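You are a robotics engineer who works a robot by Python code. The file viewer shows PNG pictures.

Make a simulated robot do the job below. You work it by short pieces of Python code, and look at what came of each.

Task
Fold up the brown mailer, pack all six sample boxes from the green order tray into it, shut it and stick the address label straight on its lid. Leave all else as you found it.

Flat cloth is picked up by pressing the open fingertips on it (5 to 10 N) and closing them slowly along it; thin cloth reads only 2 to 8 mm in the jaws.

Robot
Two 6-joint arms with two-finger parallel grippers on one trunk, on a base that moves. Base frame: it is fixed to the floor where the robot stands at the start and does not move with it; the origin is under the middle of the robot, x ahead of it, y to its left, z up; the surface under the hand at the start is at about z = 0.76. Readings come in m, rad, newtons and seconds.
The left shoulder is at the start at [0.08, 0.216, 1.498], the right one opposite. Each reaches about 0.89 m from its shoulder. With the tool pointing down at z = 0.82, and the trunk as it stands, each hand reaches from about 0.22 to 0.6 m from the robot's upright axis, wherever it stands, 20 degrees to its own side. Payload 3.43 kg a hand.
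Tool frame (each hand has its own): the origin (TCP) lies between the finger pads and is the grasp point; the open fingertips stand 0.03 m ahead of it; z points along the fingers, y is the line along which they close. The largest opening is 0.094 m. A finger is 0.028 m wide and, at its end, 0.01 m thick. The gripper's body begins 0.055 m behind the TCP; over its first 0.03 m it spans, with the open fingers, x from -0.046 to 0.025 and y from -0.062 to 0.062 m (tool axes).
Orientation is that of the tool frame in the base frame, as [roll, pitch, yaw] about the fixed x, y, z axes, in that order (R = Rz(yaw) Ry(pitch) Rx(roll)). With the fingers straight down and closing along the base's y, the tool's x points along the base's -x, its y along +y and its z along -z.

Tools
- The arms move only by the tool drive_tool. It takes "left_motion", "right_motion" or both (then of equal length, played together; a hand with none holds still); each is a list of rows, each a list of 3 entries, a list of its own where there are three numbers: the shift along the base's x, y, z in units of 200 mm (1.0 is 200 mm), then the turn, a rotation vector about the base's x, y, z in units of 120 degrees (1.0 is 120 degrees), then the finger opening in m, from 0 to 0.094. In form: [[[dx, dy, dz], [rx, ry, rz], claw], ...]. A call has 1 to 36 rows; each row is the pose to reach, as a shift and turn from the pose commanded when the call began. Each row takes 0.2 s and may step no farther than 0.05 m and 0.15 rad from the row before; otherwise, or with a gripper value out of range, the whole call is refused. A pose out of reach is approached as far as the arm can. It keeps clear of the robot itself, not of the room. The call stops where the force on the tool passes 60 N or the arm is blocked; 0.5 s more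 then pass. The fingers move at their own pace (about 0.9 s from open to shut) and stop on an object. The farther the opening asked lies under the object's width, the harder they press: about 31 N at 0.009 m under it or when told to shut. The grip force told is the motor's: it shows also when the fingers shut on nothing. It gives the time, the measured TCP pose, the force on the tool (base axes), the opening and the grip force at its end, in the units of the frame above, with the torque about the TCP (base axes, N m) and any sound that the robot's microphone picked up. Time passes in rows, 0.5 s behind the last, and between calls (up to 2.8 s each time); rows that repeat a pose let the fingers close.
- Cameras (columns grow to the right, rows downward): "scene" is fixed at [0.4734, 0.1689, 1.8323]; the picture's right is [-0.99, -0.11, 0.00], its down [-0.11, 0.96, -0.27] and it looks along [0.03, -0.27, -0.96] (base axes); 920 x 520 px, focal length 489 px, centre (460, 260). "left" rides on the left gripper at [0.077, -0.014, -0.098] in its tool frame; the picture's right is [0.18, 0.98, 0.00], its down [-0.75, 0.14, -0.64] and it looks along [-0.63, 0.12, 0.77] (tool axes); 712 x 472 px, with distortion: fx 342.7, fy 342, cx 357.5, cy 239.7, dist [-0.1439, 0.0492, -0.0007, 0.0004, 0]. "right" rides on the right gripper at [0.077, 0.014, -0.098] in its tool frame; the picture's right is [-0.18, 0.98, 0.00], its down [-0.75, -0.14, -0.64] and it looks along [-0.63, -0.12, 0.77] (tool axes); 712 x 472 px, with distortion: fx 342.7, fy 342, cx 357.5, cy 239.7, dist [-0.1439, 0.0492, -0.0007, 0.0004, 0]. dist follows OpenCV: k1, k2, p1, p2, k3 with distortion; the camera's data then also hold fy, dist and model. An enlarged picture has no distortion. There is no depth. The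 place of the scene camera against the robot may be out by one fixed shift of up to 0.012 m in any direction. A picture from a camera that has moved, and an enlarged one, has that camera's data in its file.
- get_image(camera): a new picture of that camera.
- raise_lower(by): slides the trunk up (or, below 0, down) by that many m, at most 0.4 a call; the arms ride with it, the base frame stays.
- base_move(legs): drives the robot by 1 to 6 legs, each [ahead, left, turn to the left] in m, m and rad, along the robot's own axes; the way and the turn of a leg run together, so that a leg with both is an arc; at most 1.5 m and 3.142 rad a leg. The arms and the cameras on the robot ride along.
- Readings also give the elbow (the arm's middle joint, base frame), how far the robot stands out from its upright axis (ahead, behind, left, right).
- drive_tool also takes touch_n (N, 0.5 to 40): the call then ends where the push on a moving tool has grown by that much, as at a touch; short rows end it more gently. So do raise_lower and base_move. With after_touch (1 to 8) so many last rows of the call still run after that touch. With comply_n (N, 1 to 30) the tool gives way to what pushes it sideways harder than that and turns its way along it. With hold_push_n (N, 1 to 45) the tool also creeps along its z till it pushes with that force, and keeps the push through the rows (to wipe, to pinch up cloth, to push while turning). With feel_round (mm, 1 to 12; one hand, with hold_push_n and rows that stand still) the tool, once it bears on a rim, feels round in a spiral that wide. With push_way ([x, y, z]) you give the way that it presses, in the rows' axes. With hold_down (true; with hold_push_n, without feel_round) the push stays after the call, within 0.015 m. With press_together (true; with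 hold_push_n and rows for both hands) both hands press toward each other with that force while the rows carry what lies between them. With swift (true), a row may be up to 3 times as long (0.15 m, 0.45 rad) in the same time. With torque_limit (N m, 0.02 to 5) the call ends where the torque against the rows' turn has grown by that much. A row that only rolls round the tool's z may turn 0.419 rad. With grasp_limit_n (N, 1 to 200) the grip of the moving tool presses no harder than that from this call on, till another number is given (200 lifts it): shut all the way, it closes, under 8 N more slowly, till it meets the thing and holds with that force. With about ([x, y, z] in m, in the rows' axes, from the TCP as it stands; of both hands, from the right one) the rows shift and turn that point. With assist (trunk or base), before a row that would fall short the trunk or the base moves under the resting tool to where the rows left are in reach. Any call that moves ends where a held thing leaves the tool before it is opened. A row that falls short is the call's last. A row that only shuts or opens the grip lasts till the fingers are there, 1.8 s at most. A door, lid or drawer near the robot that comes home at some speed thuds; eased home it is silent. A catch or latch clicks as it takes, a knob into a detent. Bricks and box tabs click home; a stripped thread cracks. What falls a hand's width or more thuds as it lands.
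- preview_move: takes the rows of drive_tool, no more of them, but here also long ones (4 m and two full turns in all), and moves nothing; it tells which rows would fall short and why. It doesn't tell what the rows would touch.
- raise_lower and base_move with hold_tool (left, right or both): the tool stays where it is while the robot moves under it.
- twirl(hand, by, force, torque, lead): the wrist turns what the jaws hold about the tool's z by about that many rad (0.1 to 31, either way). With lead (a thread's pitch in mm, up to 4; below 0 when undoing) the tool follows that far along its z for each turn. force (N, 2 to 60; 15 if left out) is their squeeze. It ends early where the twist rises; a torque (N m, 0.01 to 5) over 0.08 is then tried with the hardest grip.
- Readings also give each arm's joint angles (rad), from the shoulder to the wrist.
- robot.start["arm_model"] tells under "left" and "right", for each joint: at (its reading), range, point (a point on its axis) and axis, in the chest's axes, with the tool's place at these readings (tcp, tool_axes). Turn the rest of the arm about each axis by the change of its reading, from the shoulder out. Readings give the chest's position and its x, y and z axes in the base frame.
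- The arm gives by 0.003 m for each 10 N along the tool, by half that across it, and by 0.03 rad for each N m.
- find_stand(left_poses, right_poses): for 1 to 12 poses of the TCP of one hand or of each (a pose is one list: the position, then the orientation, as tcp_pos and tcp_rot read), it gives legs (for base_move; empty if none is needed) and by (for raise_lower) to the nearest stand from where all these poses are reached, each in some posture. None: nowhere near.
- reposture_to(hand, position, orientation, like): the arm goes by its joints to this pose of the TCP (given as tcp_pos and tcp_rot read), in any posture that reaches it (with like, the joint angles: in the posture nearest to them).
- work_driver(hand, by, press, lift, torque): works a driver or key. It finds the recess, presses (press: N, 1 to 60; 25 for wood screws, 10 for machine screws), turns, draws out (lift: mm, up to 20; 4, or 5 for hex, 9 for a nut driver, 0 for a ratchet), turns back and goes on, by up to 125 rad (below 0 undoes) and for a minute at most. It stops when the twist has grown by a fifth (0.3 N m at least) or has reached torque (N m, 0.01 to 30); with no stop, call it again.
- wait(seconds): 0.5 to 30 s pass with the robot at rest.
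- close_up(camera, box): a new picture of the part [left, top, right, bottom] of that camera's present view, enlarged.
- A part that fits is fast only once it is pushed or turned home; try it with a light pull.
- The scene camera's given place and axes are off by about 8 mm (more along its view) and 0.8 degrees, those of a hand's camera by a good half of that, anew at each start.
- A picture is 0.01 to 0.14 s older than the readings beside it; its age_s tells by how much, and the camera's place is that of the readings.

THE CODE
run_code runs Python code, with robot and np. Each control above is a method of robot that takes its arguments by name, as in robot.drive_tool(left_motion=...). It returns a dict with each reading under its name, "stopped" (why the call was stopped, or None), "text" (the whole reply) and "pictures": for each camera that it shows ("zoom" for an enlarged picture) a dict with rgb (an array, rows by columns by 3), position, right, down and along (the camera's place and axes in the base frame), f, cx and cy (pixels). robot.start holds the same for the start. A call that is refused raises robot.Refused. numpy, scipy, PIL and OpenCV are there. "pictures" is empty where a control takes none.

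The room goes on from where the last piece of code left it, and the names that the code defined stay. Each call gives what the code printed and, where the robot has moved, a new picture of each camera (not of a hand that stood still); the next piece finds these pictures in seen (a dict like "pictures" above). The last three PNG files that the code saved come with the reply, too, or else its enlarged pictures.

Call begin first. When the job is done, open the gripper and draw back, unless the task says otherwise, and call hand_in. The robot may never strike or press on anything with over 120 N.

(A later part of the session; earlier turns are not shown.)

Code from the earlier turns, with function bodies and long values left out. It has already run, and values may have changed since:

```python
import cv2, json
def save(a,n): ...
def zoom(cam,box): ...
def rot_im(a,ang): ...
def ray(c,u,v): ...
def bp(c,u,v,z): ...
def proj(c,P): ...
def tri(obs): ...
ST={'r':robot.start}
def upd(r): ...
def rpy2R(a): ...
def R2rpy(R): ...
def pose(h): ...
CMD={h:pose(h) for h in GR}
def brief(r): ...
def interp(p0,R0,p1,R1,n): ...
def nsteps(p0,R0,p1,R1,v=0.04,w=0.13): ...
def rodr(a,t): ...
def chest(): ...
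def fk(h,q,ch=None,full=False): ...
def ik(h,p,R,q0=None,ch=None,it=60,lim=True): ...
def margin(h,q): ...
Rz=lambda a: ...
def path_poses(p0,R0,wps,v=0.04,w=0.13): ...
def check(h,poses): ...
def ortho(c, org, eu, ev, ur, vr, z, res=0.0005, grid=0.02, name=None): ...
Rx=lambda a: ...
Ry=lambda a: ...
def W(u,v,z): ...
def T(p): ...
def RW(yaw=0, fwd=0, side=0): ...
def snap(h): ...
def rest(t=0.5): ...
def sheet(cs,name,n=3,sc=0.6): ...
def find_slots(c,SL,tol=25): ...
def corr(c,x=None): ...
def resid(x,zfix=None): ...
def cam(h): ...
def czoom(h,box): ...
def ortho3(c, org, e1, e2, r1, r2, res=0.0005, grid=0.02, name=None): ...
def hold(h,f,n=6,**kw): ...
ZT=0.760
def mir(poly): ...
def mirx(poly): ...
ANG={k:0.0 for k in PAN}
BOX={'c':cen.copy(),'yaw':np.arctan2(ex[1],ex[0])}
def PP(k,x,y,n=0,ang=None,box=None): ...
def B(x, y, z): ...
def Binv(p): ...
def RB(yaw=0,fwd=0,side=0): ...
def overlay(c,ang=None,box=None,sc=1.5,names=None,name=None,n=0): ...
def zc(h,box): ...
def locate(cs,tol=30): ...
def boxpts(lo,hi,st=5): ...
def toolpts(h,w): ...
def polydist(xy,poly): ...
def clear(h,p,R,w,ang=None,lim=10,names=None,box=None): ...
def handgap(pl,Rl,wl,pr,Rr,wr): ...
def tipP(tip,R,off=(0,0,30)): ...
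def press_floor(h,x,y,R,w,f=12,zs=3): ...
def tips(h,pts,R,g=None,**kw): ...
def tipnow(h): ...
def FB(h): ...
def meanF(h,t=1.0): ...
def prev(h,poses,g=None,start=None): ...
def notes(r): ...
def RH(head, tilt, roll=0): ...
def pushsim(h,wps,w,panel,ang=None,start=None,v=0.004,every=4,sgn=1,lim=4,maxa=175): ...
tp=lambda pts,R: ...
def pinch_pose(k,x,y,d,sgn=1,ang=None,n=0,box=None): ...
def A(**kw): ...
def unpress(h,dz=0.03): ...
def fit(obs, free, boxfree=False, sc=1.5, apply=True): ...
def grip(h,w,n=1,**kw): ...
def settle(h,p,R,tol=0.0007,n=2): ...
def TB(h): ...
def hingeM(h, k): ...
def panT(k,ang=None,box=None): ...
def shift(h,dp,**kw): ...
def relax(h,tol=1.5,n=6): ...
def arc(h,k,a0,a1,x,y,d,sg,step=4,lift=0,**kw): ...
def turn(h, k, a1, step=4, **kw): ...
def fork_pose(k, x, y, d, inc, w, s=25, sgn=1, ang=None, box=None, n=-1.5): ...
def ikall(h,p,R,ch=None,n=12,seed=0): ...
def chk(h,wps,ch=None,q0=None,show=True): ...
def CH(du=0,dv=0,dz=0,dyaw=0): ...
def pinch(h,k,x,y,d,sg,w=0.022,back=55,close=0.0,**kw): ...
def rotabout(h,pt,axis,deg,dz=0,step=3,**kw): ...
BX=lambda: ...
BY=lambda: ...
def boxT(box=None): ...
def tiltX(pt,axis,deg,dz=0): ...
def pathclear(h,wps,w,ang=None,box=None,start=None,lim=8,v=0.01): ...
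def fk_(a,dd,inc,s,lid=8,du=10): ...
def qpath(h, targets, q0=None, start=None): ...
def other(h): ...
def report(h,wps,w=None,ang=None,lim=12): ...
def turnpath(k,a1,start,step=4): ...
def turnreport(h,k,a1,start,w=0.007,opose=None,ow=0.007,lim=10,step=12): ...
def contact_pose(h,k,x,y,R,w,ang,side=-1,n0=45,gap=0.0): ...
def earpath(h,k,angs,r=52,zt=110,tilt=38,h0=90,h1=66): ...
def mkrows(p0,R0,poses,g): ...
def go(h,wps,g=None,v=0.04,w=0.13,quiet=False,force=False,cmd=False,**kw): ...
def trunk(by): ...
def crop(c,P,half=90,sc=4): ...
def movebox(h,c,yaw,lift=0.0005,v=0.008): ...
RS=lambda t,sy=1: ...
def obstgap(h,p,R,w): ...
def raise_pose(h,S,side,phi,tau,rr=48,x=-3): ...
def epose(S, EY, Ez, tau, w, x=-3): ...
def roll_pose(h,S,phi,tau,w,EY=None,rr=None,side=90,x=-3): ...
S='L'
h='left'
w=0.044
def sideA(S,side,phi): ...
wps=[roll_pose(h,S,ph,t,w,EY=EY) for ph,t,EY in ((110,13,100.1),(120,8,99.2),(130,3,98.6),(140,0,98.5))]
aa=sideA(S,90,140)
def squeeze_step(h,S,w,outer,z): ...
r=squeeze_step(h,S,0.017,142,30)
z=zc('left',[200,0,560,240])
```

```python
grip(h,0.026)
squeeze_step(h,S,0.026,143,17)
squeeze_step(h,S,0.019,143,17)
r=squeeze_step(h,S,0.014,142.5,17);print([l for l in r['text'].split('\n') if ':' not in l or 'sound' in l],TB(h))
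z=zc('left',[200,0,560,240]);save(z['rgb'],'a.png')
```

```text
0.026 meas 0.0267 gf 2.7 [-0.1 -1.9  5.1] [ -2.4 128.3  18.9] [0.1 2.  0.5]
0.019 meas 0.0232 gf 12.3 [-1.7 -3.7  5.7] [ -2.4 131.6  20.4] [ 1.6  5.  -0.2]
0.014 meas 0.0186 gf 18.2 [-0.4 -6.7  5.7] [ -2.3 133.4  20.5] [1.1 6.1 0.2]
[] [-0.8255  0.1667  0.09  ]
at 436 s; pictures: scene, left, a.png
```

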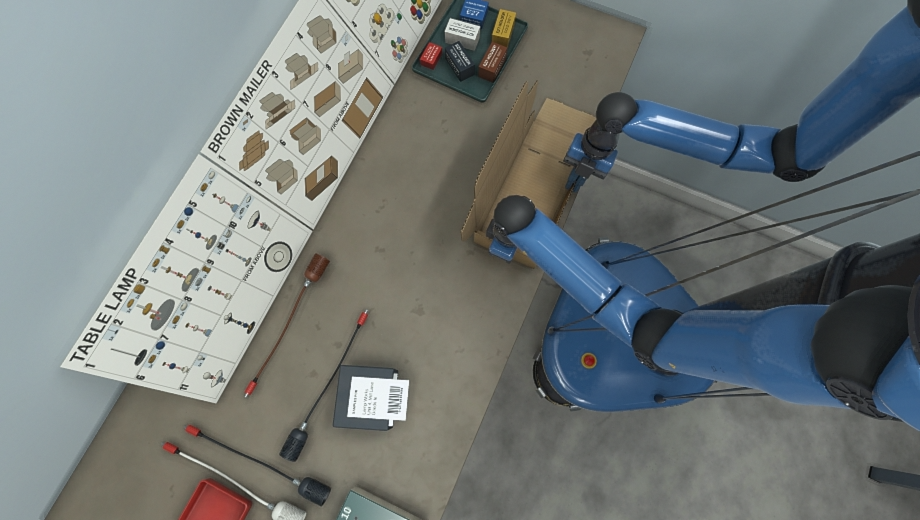

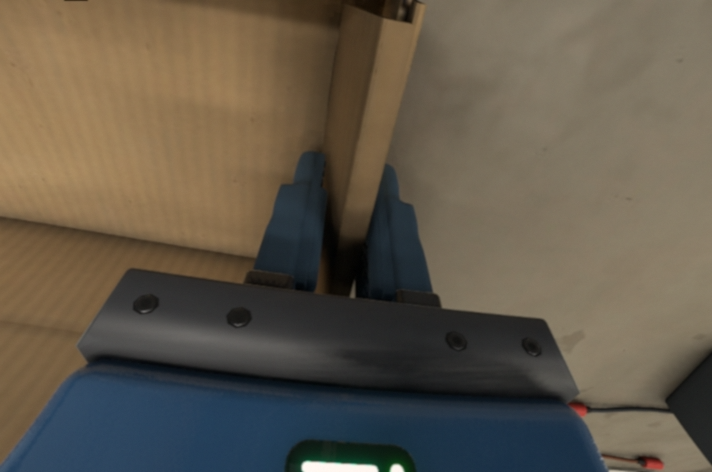

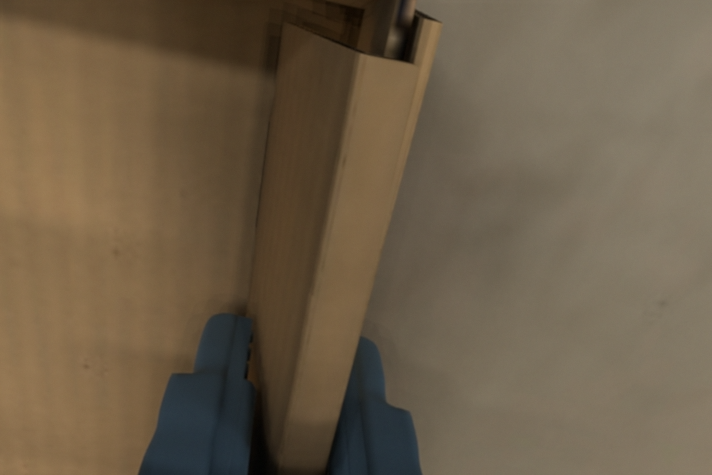

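```python
def bpz(c,u,v,z): return Binv(bp(c,u,v,ZT+z/1000))
print('foot front',bpz(z,282,22,5),'strip in',bpz(z,358,53,74),'strip out',bpz(z,418,64,74),'outer top',bpz(z,441,22,71),'foot mid',bpz(z,247,310,5))
zs=zc('scene',[450,170,570,290]);overlay(zs,sideA(S,90,180),name='a.png')
z2=zc('left',[290,0,450,110]);overlay(z2,sideA(S,90,180),name='b.png');save(z2['rgb'],'c.png')
```

```text
foot front [-71.9745 118.1088   5.    ] strip in [-75.576  129.9616  74.    ] strip out [-75.8414 136.5206  74.    ] outer top [-79.7035 138.239   71.    ] foot mid [-11.129  118.6882   5.    ]
at 436 s; pictures: a.png, b.png, c.png
```

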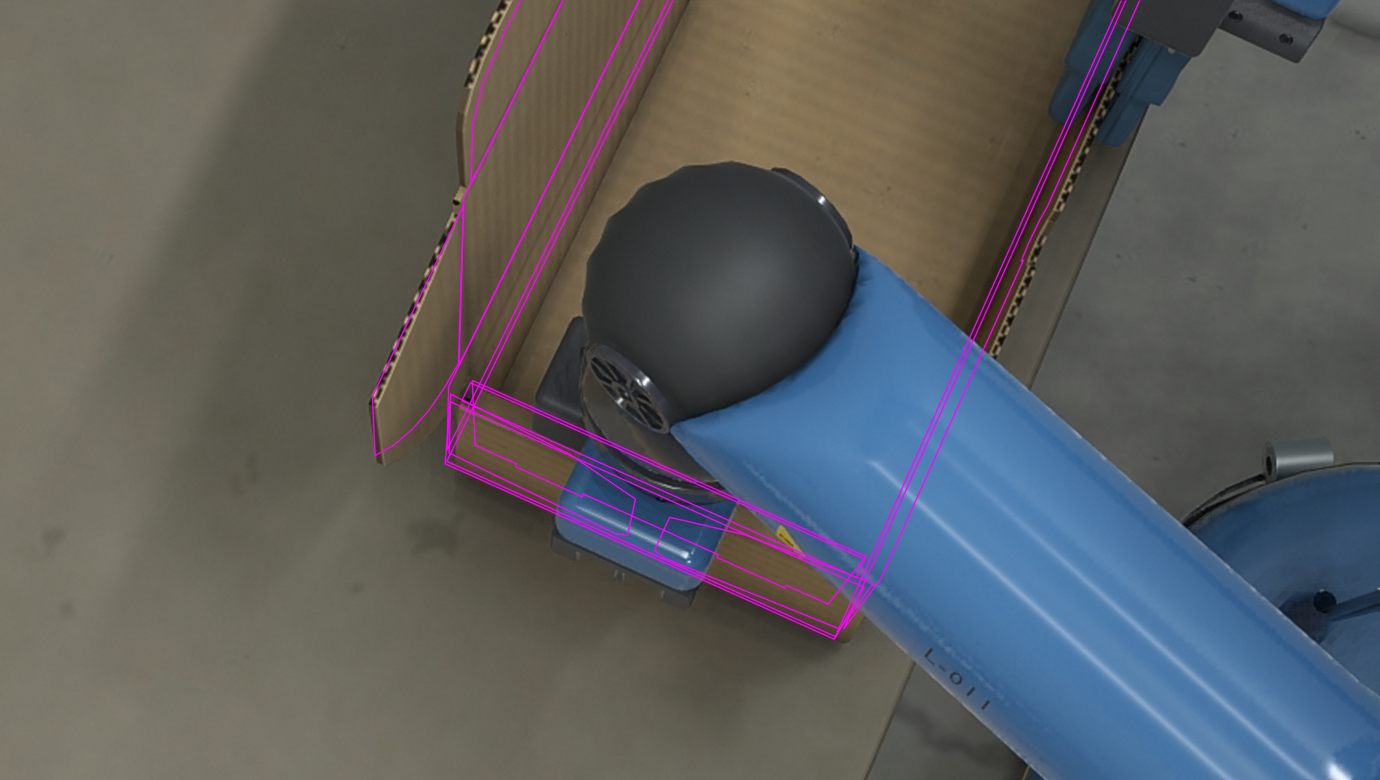

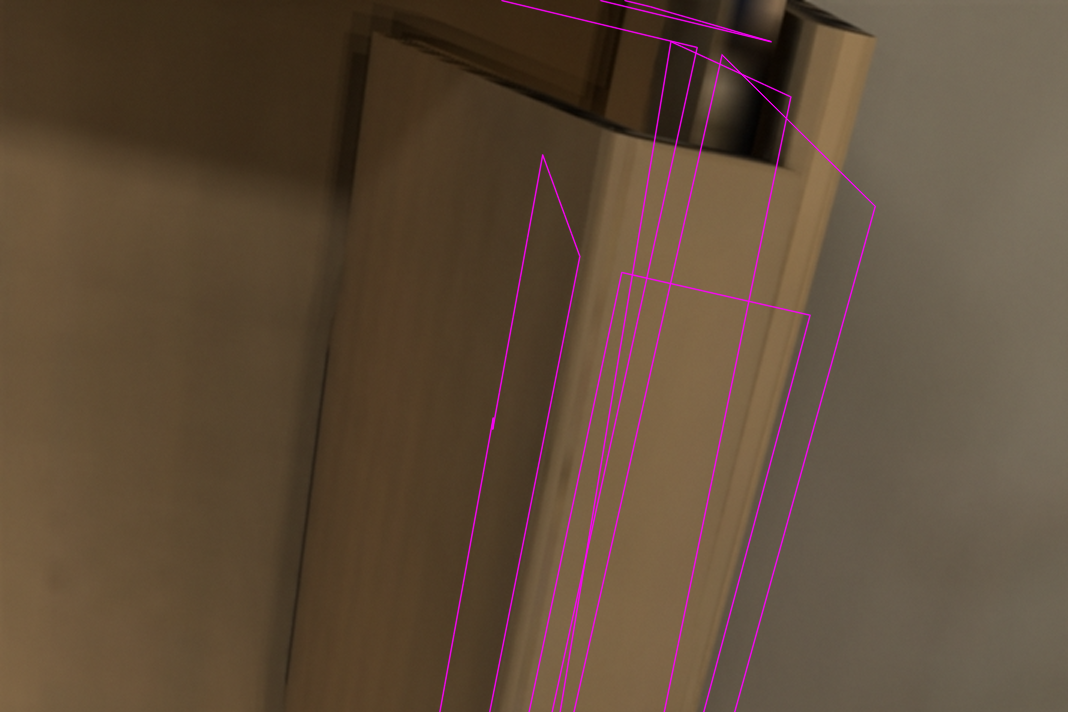

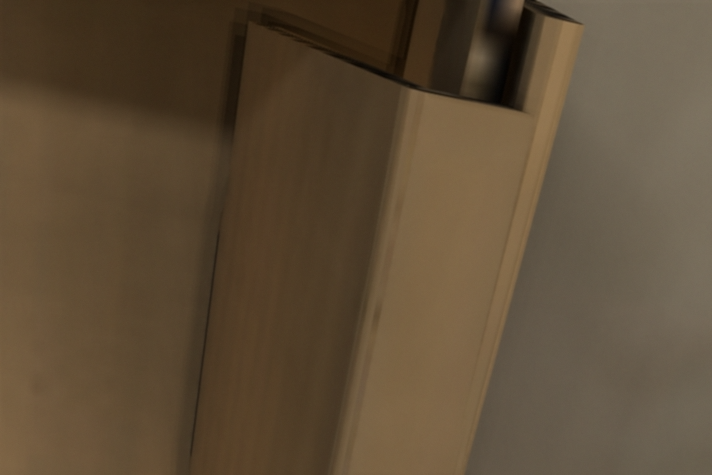

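```python
def showtxt(r):
    print([l for l in r['text'].split('\n') if not l.startswith(('left_','right_','time','trunk','robot x','stands','chest','left joints','right joints'))])
for w_ in (0.010,0.004):
    r=grip(h,w_);showtxt(r);r=rest(0.6);showtxt(r);print(w_,r['left_gripper_width'],r['left_grasp_force'],FB(h).round(1),TB(h).round(2),tipnow(h).round(1),FB('right').round(1))
z=zc('left',[200,0,560,240]);save(z['rgb'],'a.png')
```

```text
[]
[]
0.01 0.0154 16.7 [-0.7 -3.2  7.3] [-0.48  0.14  0.05] [ -1.  133.   20.8] [0.3 4.6 0.2]
[]
[]
0.004 0.0149 31.2 [ 0.2 -3.5  7.5] [-0.43  0.09  0.04] [ -0.9 132.9  20.8] [0.1 4.9 0.4]
at 438 s; pictures: scene, left, a.png
```

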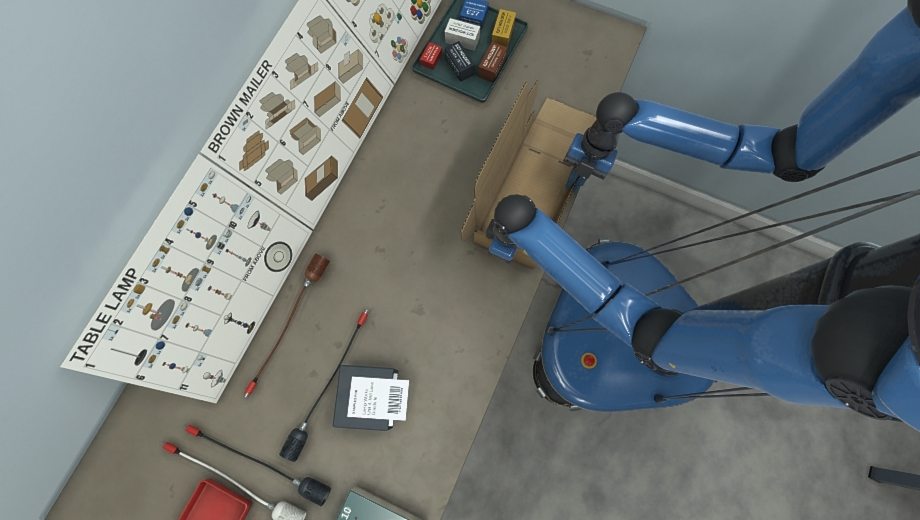

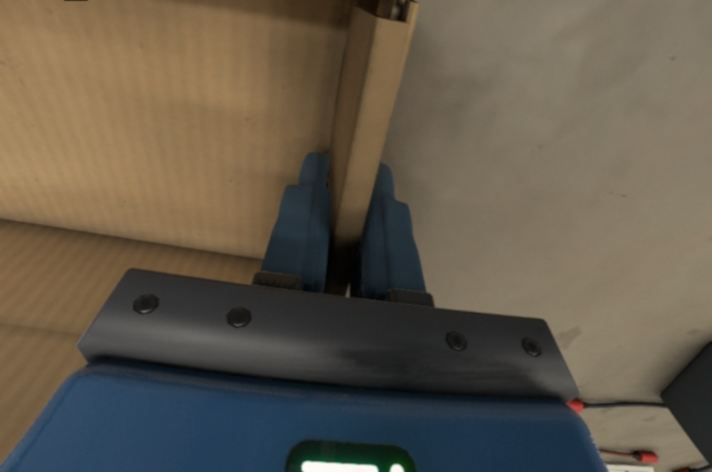

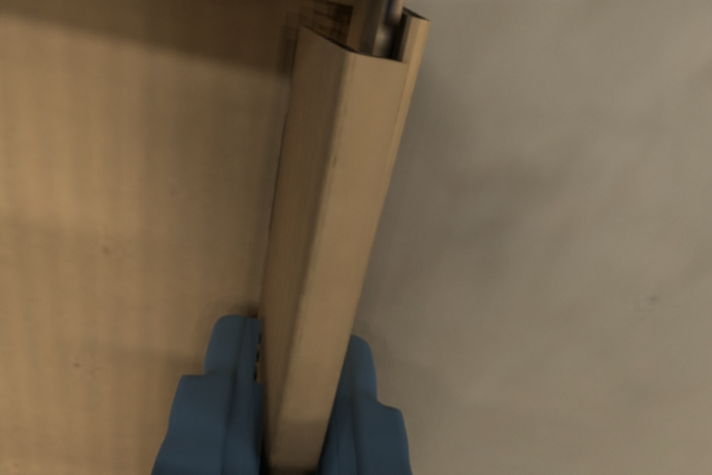

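```python
for i in range(3):
    r=rotabout(h,B(0,134,71),BX(),1.6,step=0.4,v=0.002);showtxt(r);showtxt(ST['r']);print(ST['r']['left_gripper_width'],tipnow(h).round(1),FB('right').round(1),TB('right').round(2))
    if 'click' in r['text'] or 'click' in ST['r']['text']: break
z=zc('left',[200,0,560,240]);save(z['rgb'],'a.png')
```

```text
F [ 0.9 -1.2  7.5] T [-0.74  0.23  0.1 ]
[]
[]
0.0148 [ -0.9 133.7  20.7] [0.5 4.3 0.8] [-0.01 -0.09  0.18]
F [ 0.3 -2.2  7.4] T [-0.66  0.13  0.06]
[]
[]
0.0139 [ -2.5 136.3  19.4] [0.2 3.8 0.4] [ 0.02 -0.07  0.15]
F [ 1.1 -3.2  4.8] T [-0.9   0.14  0.2 ]
[]
[]
0.0139 [ -2.6 137.4  19.3] [-0.6  3.3  0.6] [-0.01 -0.03  0.2 ]
at 443 s; pictures: scene, left, a.png
```

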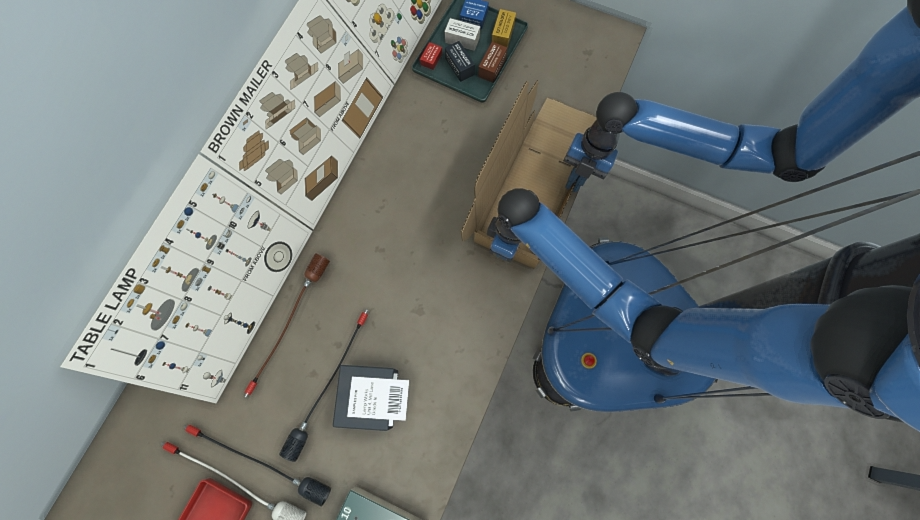

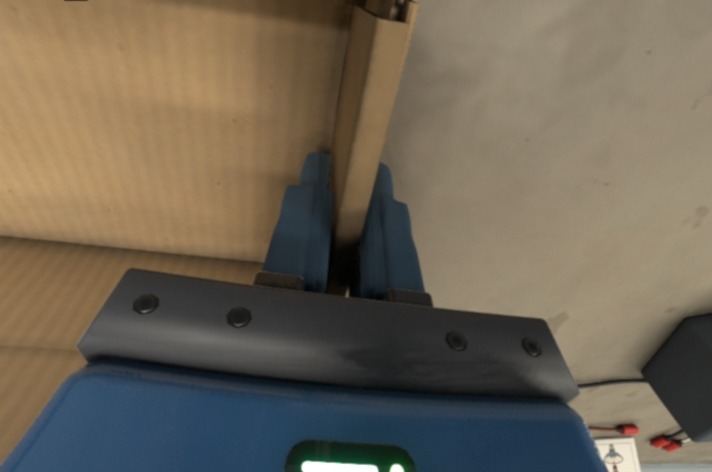

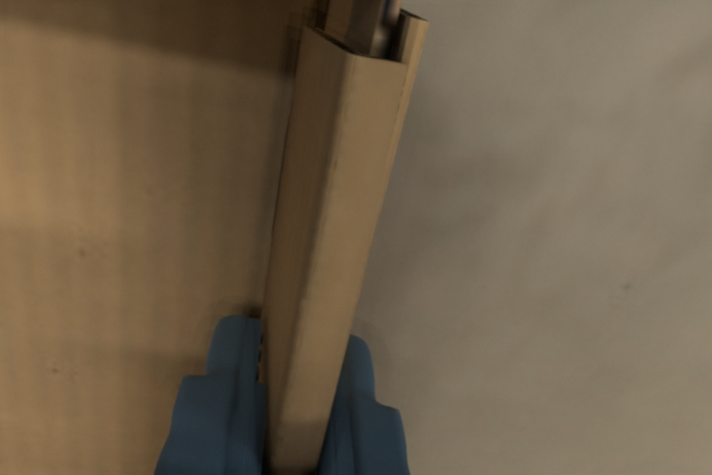

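```python
r=grip(h,0.02);showtxt(r)
r=go(h,[(tipP(B(-3,133,22),RS(0)),RS(0))],v=0.002,w=0.02,cmd=True,quiet=True);showtxt(r)
r=grip(h,0.032);showtxt(r);r=rest(1);print(r['text'])
z=zc('left',[200,0,560,240]);save(z['rgb'],'a.png')
```

```text
[]
[]
[]
time: 447.9
left_tcp_pos: [0.4092, -0.1516, 0.8112]
left_tcp_rot: [3.14, 0.004, 2.821]
left_force: [-1.0, 0.2, -1.0]
left_mean force: [-0.01, -0.19, 0.17]
left_ft_torque: [-0.02, 0.03, 0.0]
left_gripper_width: 0.0317
left_grasp_force: 0.0
left_joint angles: [-0.356, 0.091, 0.0, 1.487, 0.0, -1.573, 0.347]
left_elbow: [0.1573, 0.0433, 1.0498]
right_tcp_pos: [0.2687, -0.3277, 0.8215]
right_tcp_rot: [-3.084, 0.257, -1.883]
right_force: [0.1, 0.7, 0.2]
right_mean force: [-0.1, -0.24, 0.85]
right_ft_torque: [0.04, 0.05, -0.04]
right_gripper_width: 0.0069
right_grasp_force: 31.1
right_joint angles: [-0.12, -0.222, 0.0, 1.822, 0.248, -1.511, -1.447]
right_elbow: [-0.0694, -0.3111, 1.05]
trunk travel left (down, up): [-0.741, 0.099]
robot x, y, heading: [-0.0389, -0.0927, -0.315]
stands out: [0.492, 0.371, 0.352, 0.383]
chest position: [-0.0383, -0.0919, 1.4093]
chest axes: [[0.9513, -0.3082, -0.0001], [0.3082, 0.9513, 0.0], [0.0001, 0.0, 1.0]]
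at 448 s; pictures: scene, left, a.png
```

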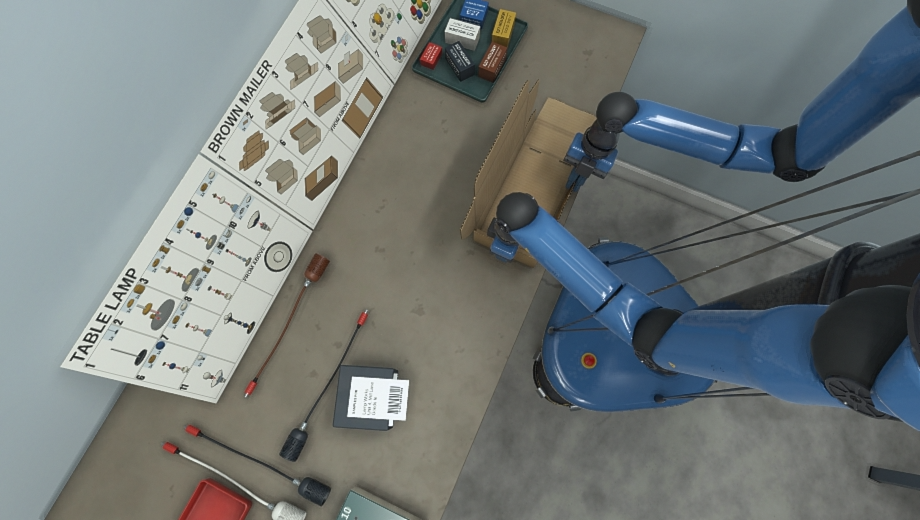

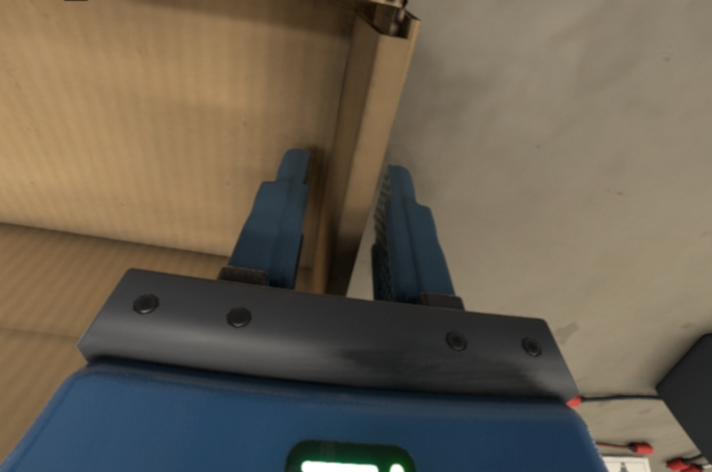

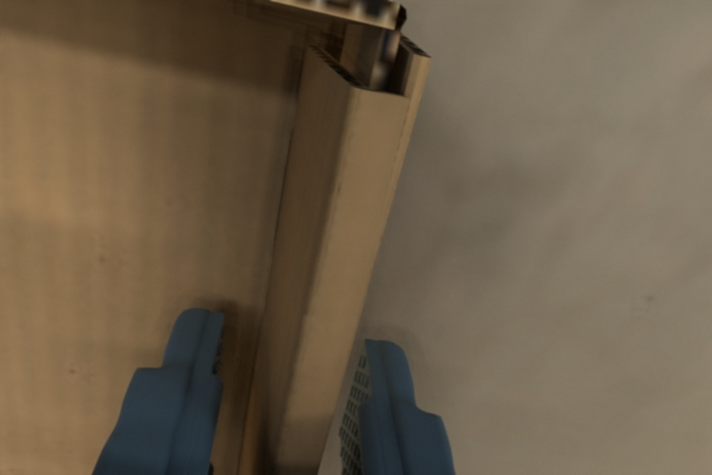

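```python
ANG.update(sideL=90,stripL=90,inL=90)
shift(h,[0,0,0.075],v=0.02)
Rv=RB(90,0,10)
wps=qpath(h,[(B(-8,110,128),Rv)]);report(h,wps,0.09,lim=15)
go(h,wps,g=0.09,quiet=True);rest(0.6)
c=cam('left');overlay(c,name='a.png')
def zoom_at(h,P,half=50,asp=1.5):
    c=cam(h);uv=proj(c,P)[0];Hh,Ww=c['rgb'].shape[:2]
    x0=int(max(0,min(Ww-2*half*asp,uv[0]-half*asp)));y0=int(max(0,min(Hh-2*half,uv[1]-half)))
    return zc(h,[x0,y0,int(x0+2*half*asp),int(y0+2*half)])
z=zoom_at('left',B(0,130,15),75);save(cv2.resize(z['rgb'],None,fx=1.5,fy=1.5,interpolation=cv2.INTER_CUBIC),'b.png');overlay(z,names=['inL','floor'],name='c.png',n=-1.5);
```

```text
left clear {} handgap 78 zmin 92 every row is in reach
at 454 s; pictures: scene, left, a.png, b.png, c.png
```

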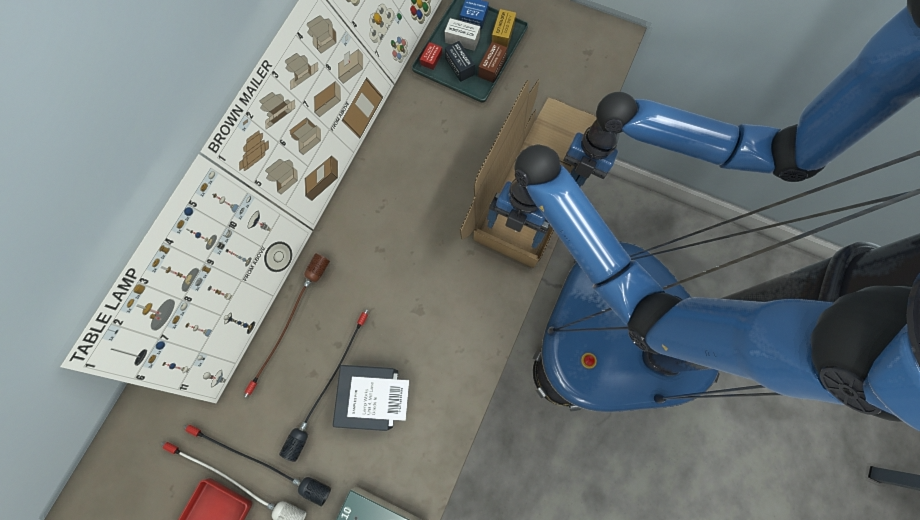

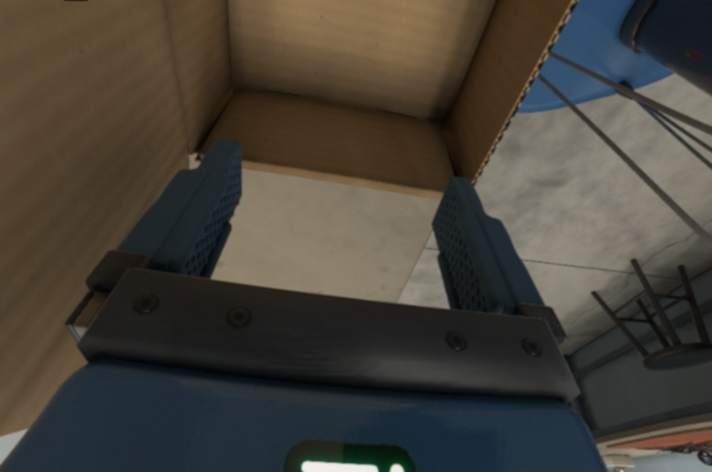

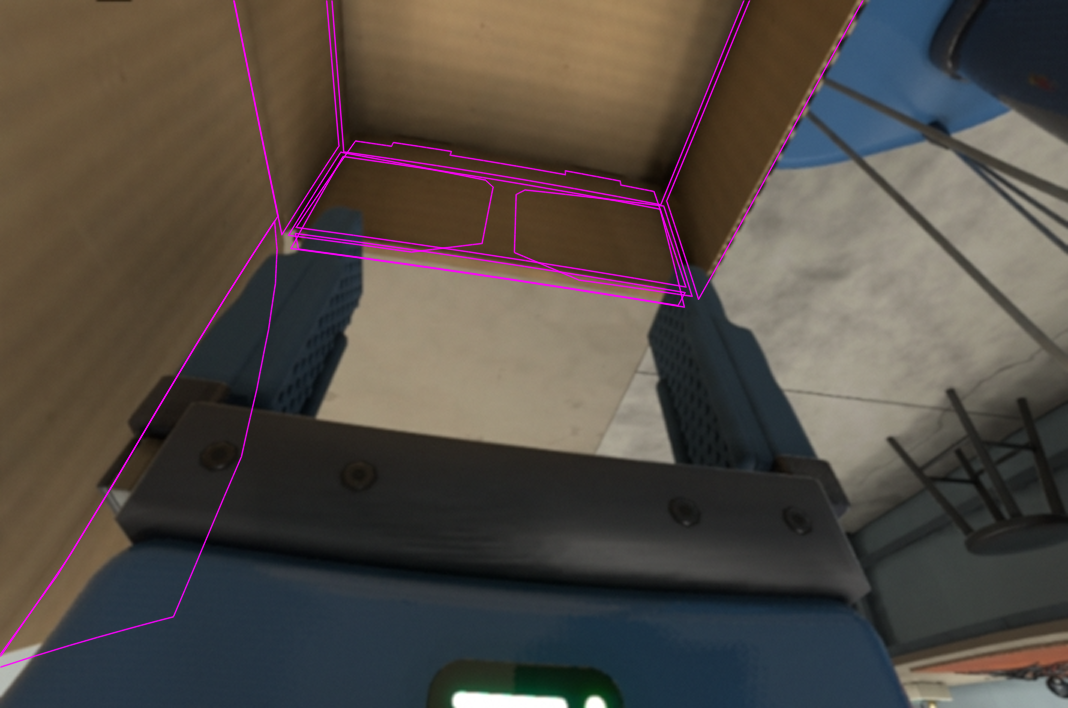

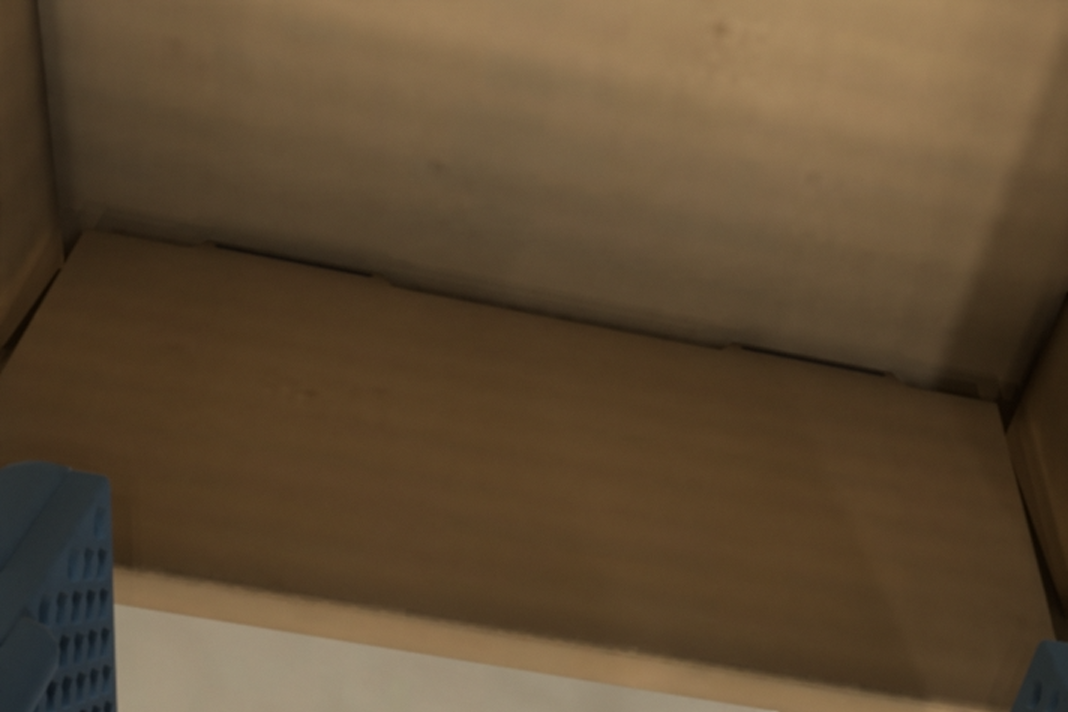

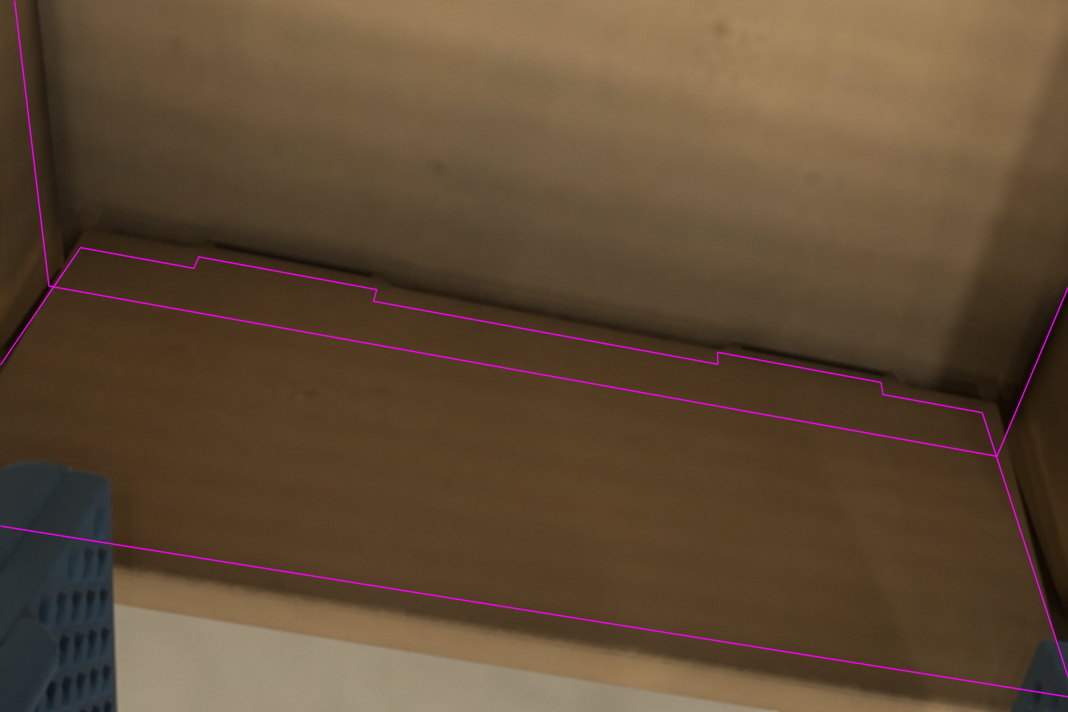

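```python
Rv=RH(-88,60,0);pv=tipP(B(-5,215,48),Rv)
mid=(tipP(B(-10,215,125),RB(0,0,-20)),RB(0,0,-20))
wps=qpath(h,[(B(-12,170,140),RB(80,0,5)),mid,(tipP(B(-5,215,90),RH(-88,45,0)),RH(-88,45,0)),(pv,Rv)]);report(h,wps,0.094,lim=15);print(min(obstgap(h,p,R,0.094) for p,R in wps))
bt=dict(BOX,X=tiltX([0,-282,0],[1,0,0],14))
print(clear(h,pv,Rv,0.094,box=bt,lim=20))
```

```text
left clear {} handgap 90 zmin 26 every row is in reach
79.89867022348966
{}
at 454 s; pictures: scene
```

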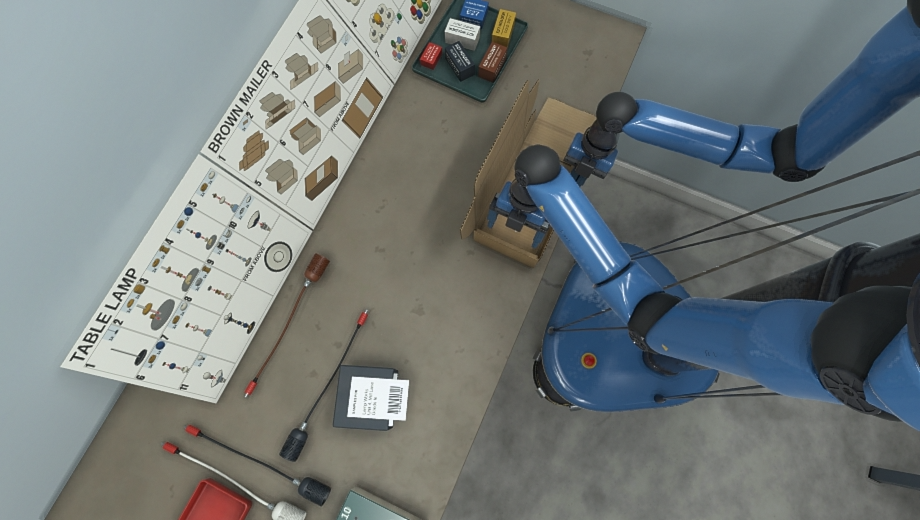

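```python
go(h,wps,g=0.094,quiet=True);rest(0.5)
c=cam('left');overlay(c,name='a.png')
CMD['right']=pose('right')
r=rotabout('right',B(0,-282,0),BX(),14,step=1.0);showtxt(r)
c=cam('left');overlay(c,box=bt,name='b.png')
z=zoom_at('left',PP('floor',0,131,0,box=bt),75);save(cv2.resize((255*(z['rgb']/255.)**0.6),None,fx=1.5,fy=1.5,interpolation=cv2.INTER_CUBIC).clip(0,255),'c.png')
```

```text
F [-0.1 -0.3 -0.8] T [-0.09 -0.    0.02]
[]
at 469 s; pictures: scene, right, left, a.png, b.png, c.png
```

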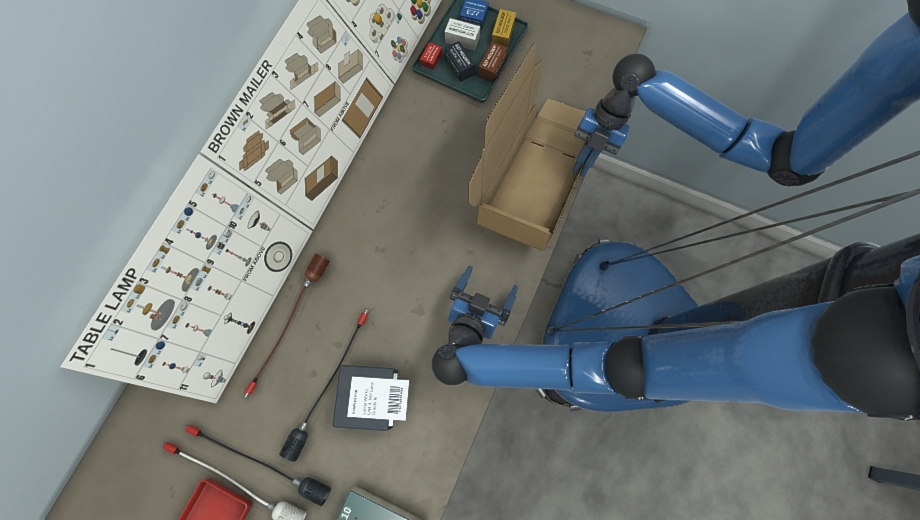

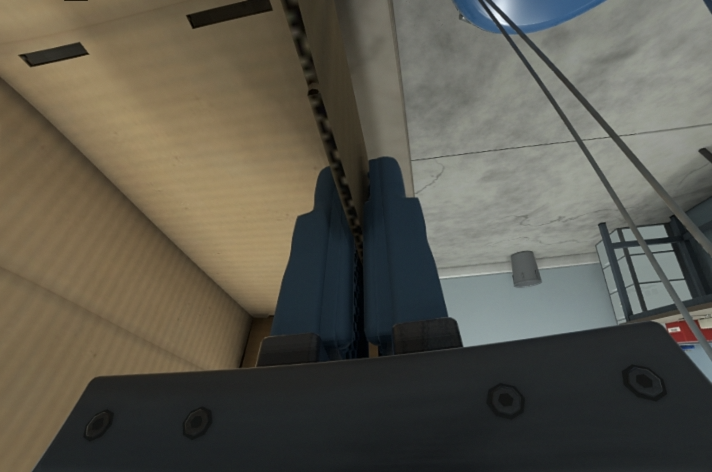

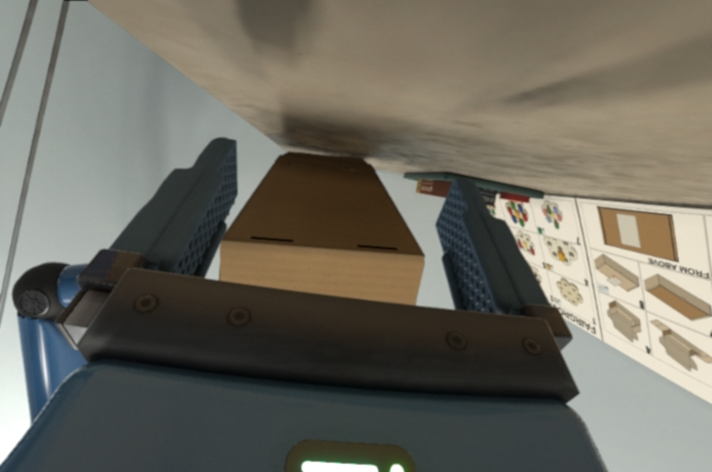

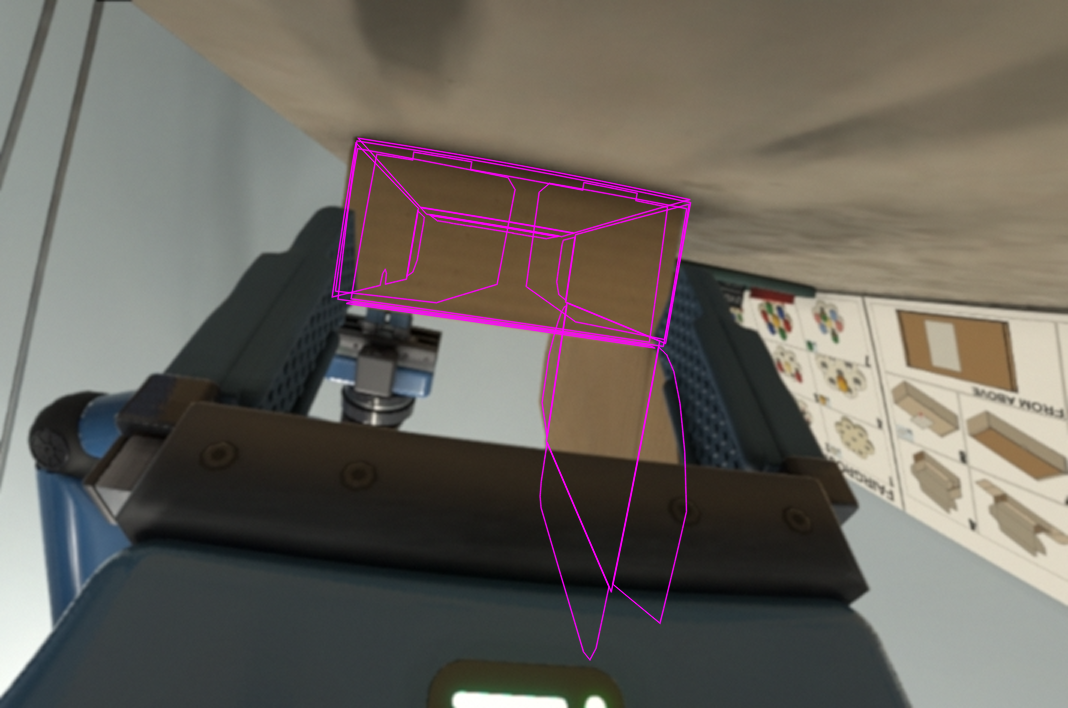

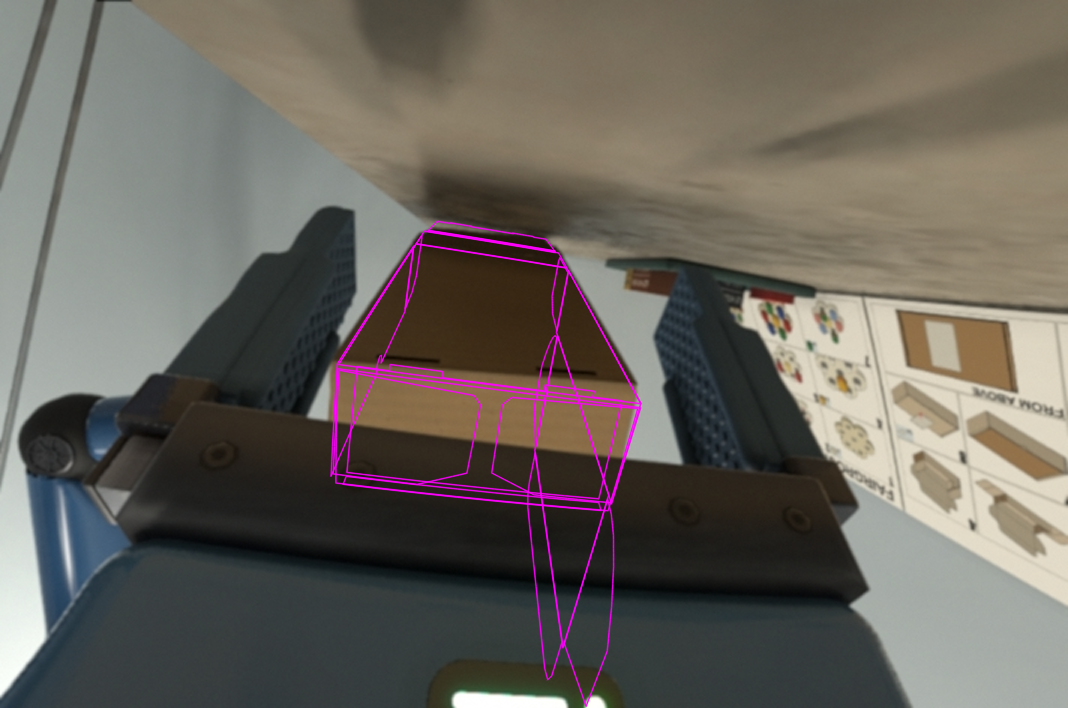

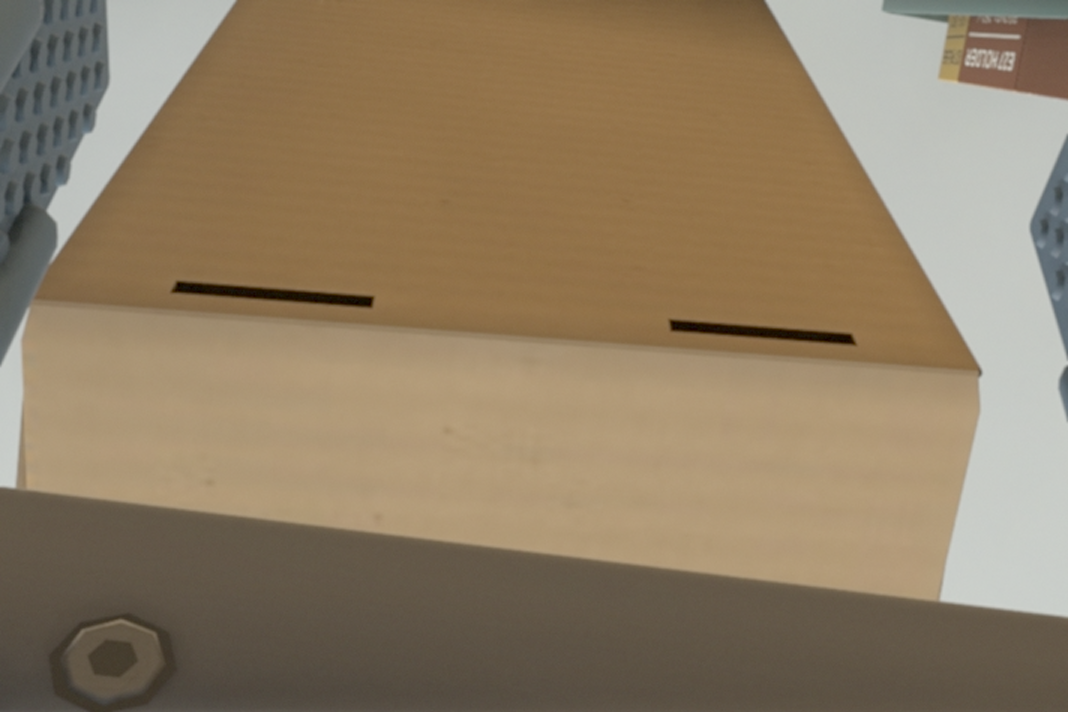

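```python
bt=dict(BOX,X=tiltX([0,-282,0],[1,0,0],38));tgt=PP('floor',0,131,0,box=bt);print(Binv(tgt))
for tilt,tip in ((72,(-5,190,150)),(68,(-5,190,165))):
    Rv=RH(-85,tilt,0);pv=tipP(B(*tip),Rv);cpos=pv+Rv@np.array([0.077,-0.014,-0.098]);dv=tgt-cpos
    print(tilt,prev(h,[(pv,Rv)])[:80],np.degrees(np.arctan2(dv[2],np.hypot(*dv[:2]))),clear(h,pv,Rv,0.094,box=bt,lim=25))
r=rotabout('right',B(0,-282,0),BX(),24,step=1.5);showtxt(r)
Rv=RH(-85,72,0);pv=tipP(B(-5,190,150),Rv)
go(h,[(pv,Rv)],quiet=True);rest(0.6)
z=zoom_at('left',tgt,70);save(cv2.resize((255*(z['rgb']/255.)**0.5),None,fx=1.5,fy=1.5,interpolation=cv2.INTER_CUBIC).clip(0,255),'c.png')
```

```text
[  0.      43.4484 255.7682]
72 every row is in reach 25.525007510516048 {}
68 every row is in reach 21.22863294383164 {}
Traceback (most recent call last):
  File "code79", line 6, in <module>
    r=rotabout('right',B(0,-282,0),BX(),24,step=1.5);showtxt(r)
  File "code34", line 11, in rotabout
    r=go(h,wps,quiet=True,cmd=True,**kw);rest(0.6);print('F',FB(h).round(1),'T',TB(h).round(2));return r
  File "code56", line 17, in go
    if 'fall short' in t and not force: raise RuntimeError(t)
                                        ^^^^^^^^^^^^^^^^^^^^^
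RuntimeError: right hand would fall short: row 16 (row 16: joint 5 at its end (1 is at the shoulder); short by 0.004 m and 0.017 rad; the last pose is in reach with the trunk moved by 0.05 m; with assist the robot looks for a place from which the rows are in reach)
at 469 s; pictures: scene
```

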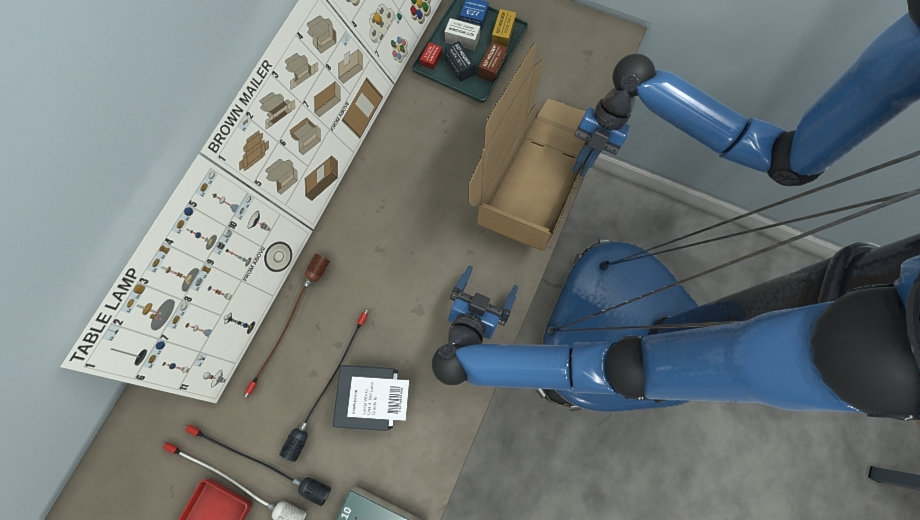

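```python
bt=dict(BOX,X=tiltX([0,-282,0],[1,0,0],34));tgt=PP('floor',0,131,0,box=bt)
r=rotabout('right',B(0,-282,0),BX(),20,step=1.5);showtxt(r)
Rv=RH(-85,74,0);pv=tipP(B(-5,190,150),Rv)
go(h,[(pv,Rv)],quiet=True);rest(0.6)
def gam(z,g=0.55,sc=1.5): return cv2.resize((255*(z['rgb']/255.)**g),None,fx=sc,fy=sc,interpolation=cv2.INTER_CUBIC).clip(0,255)
z=zoom_at('left',tgt,70);save(gam(z,0.5),'c.png')
```

```text
F [-0.1  0.2 -0.9] T [-0.05  0.07 -0.03]
[]
at 475 s; pictures: scene, right, left, c.png
```

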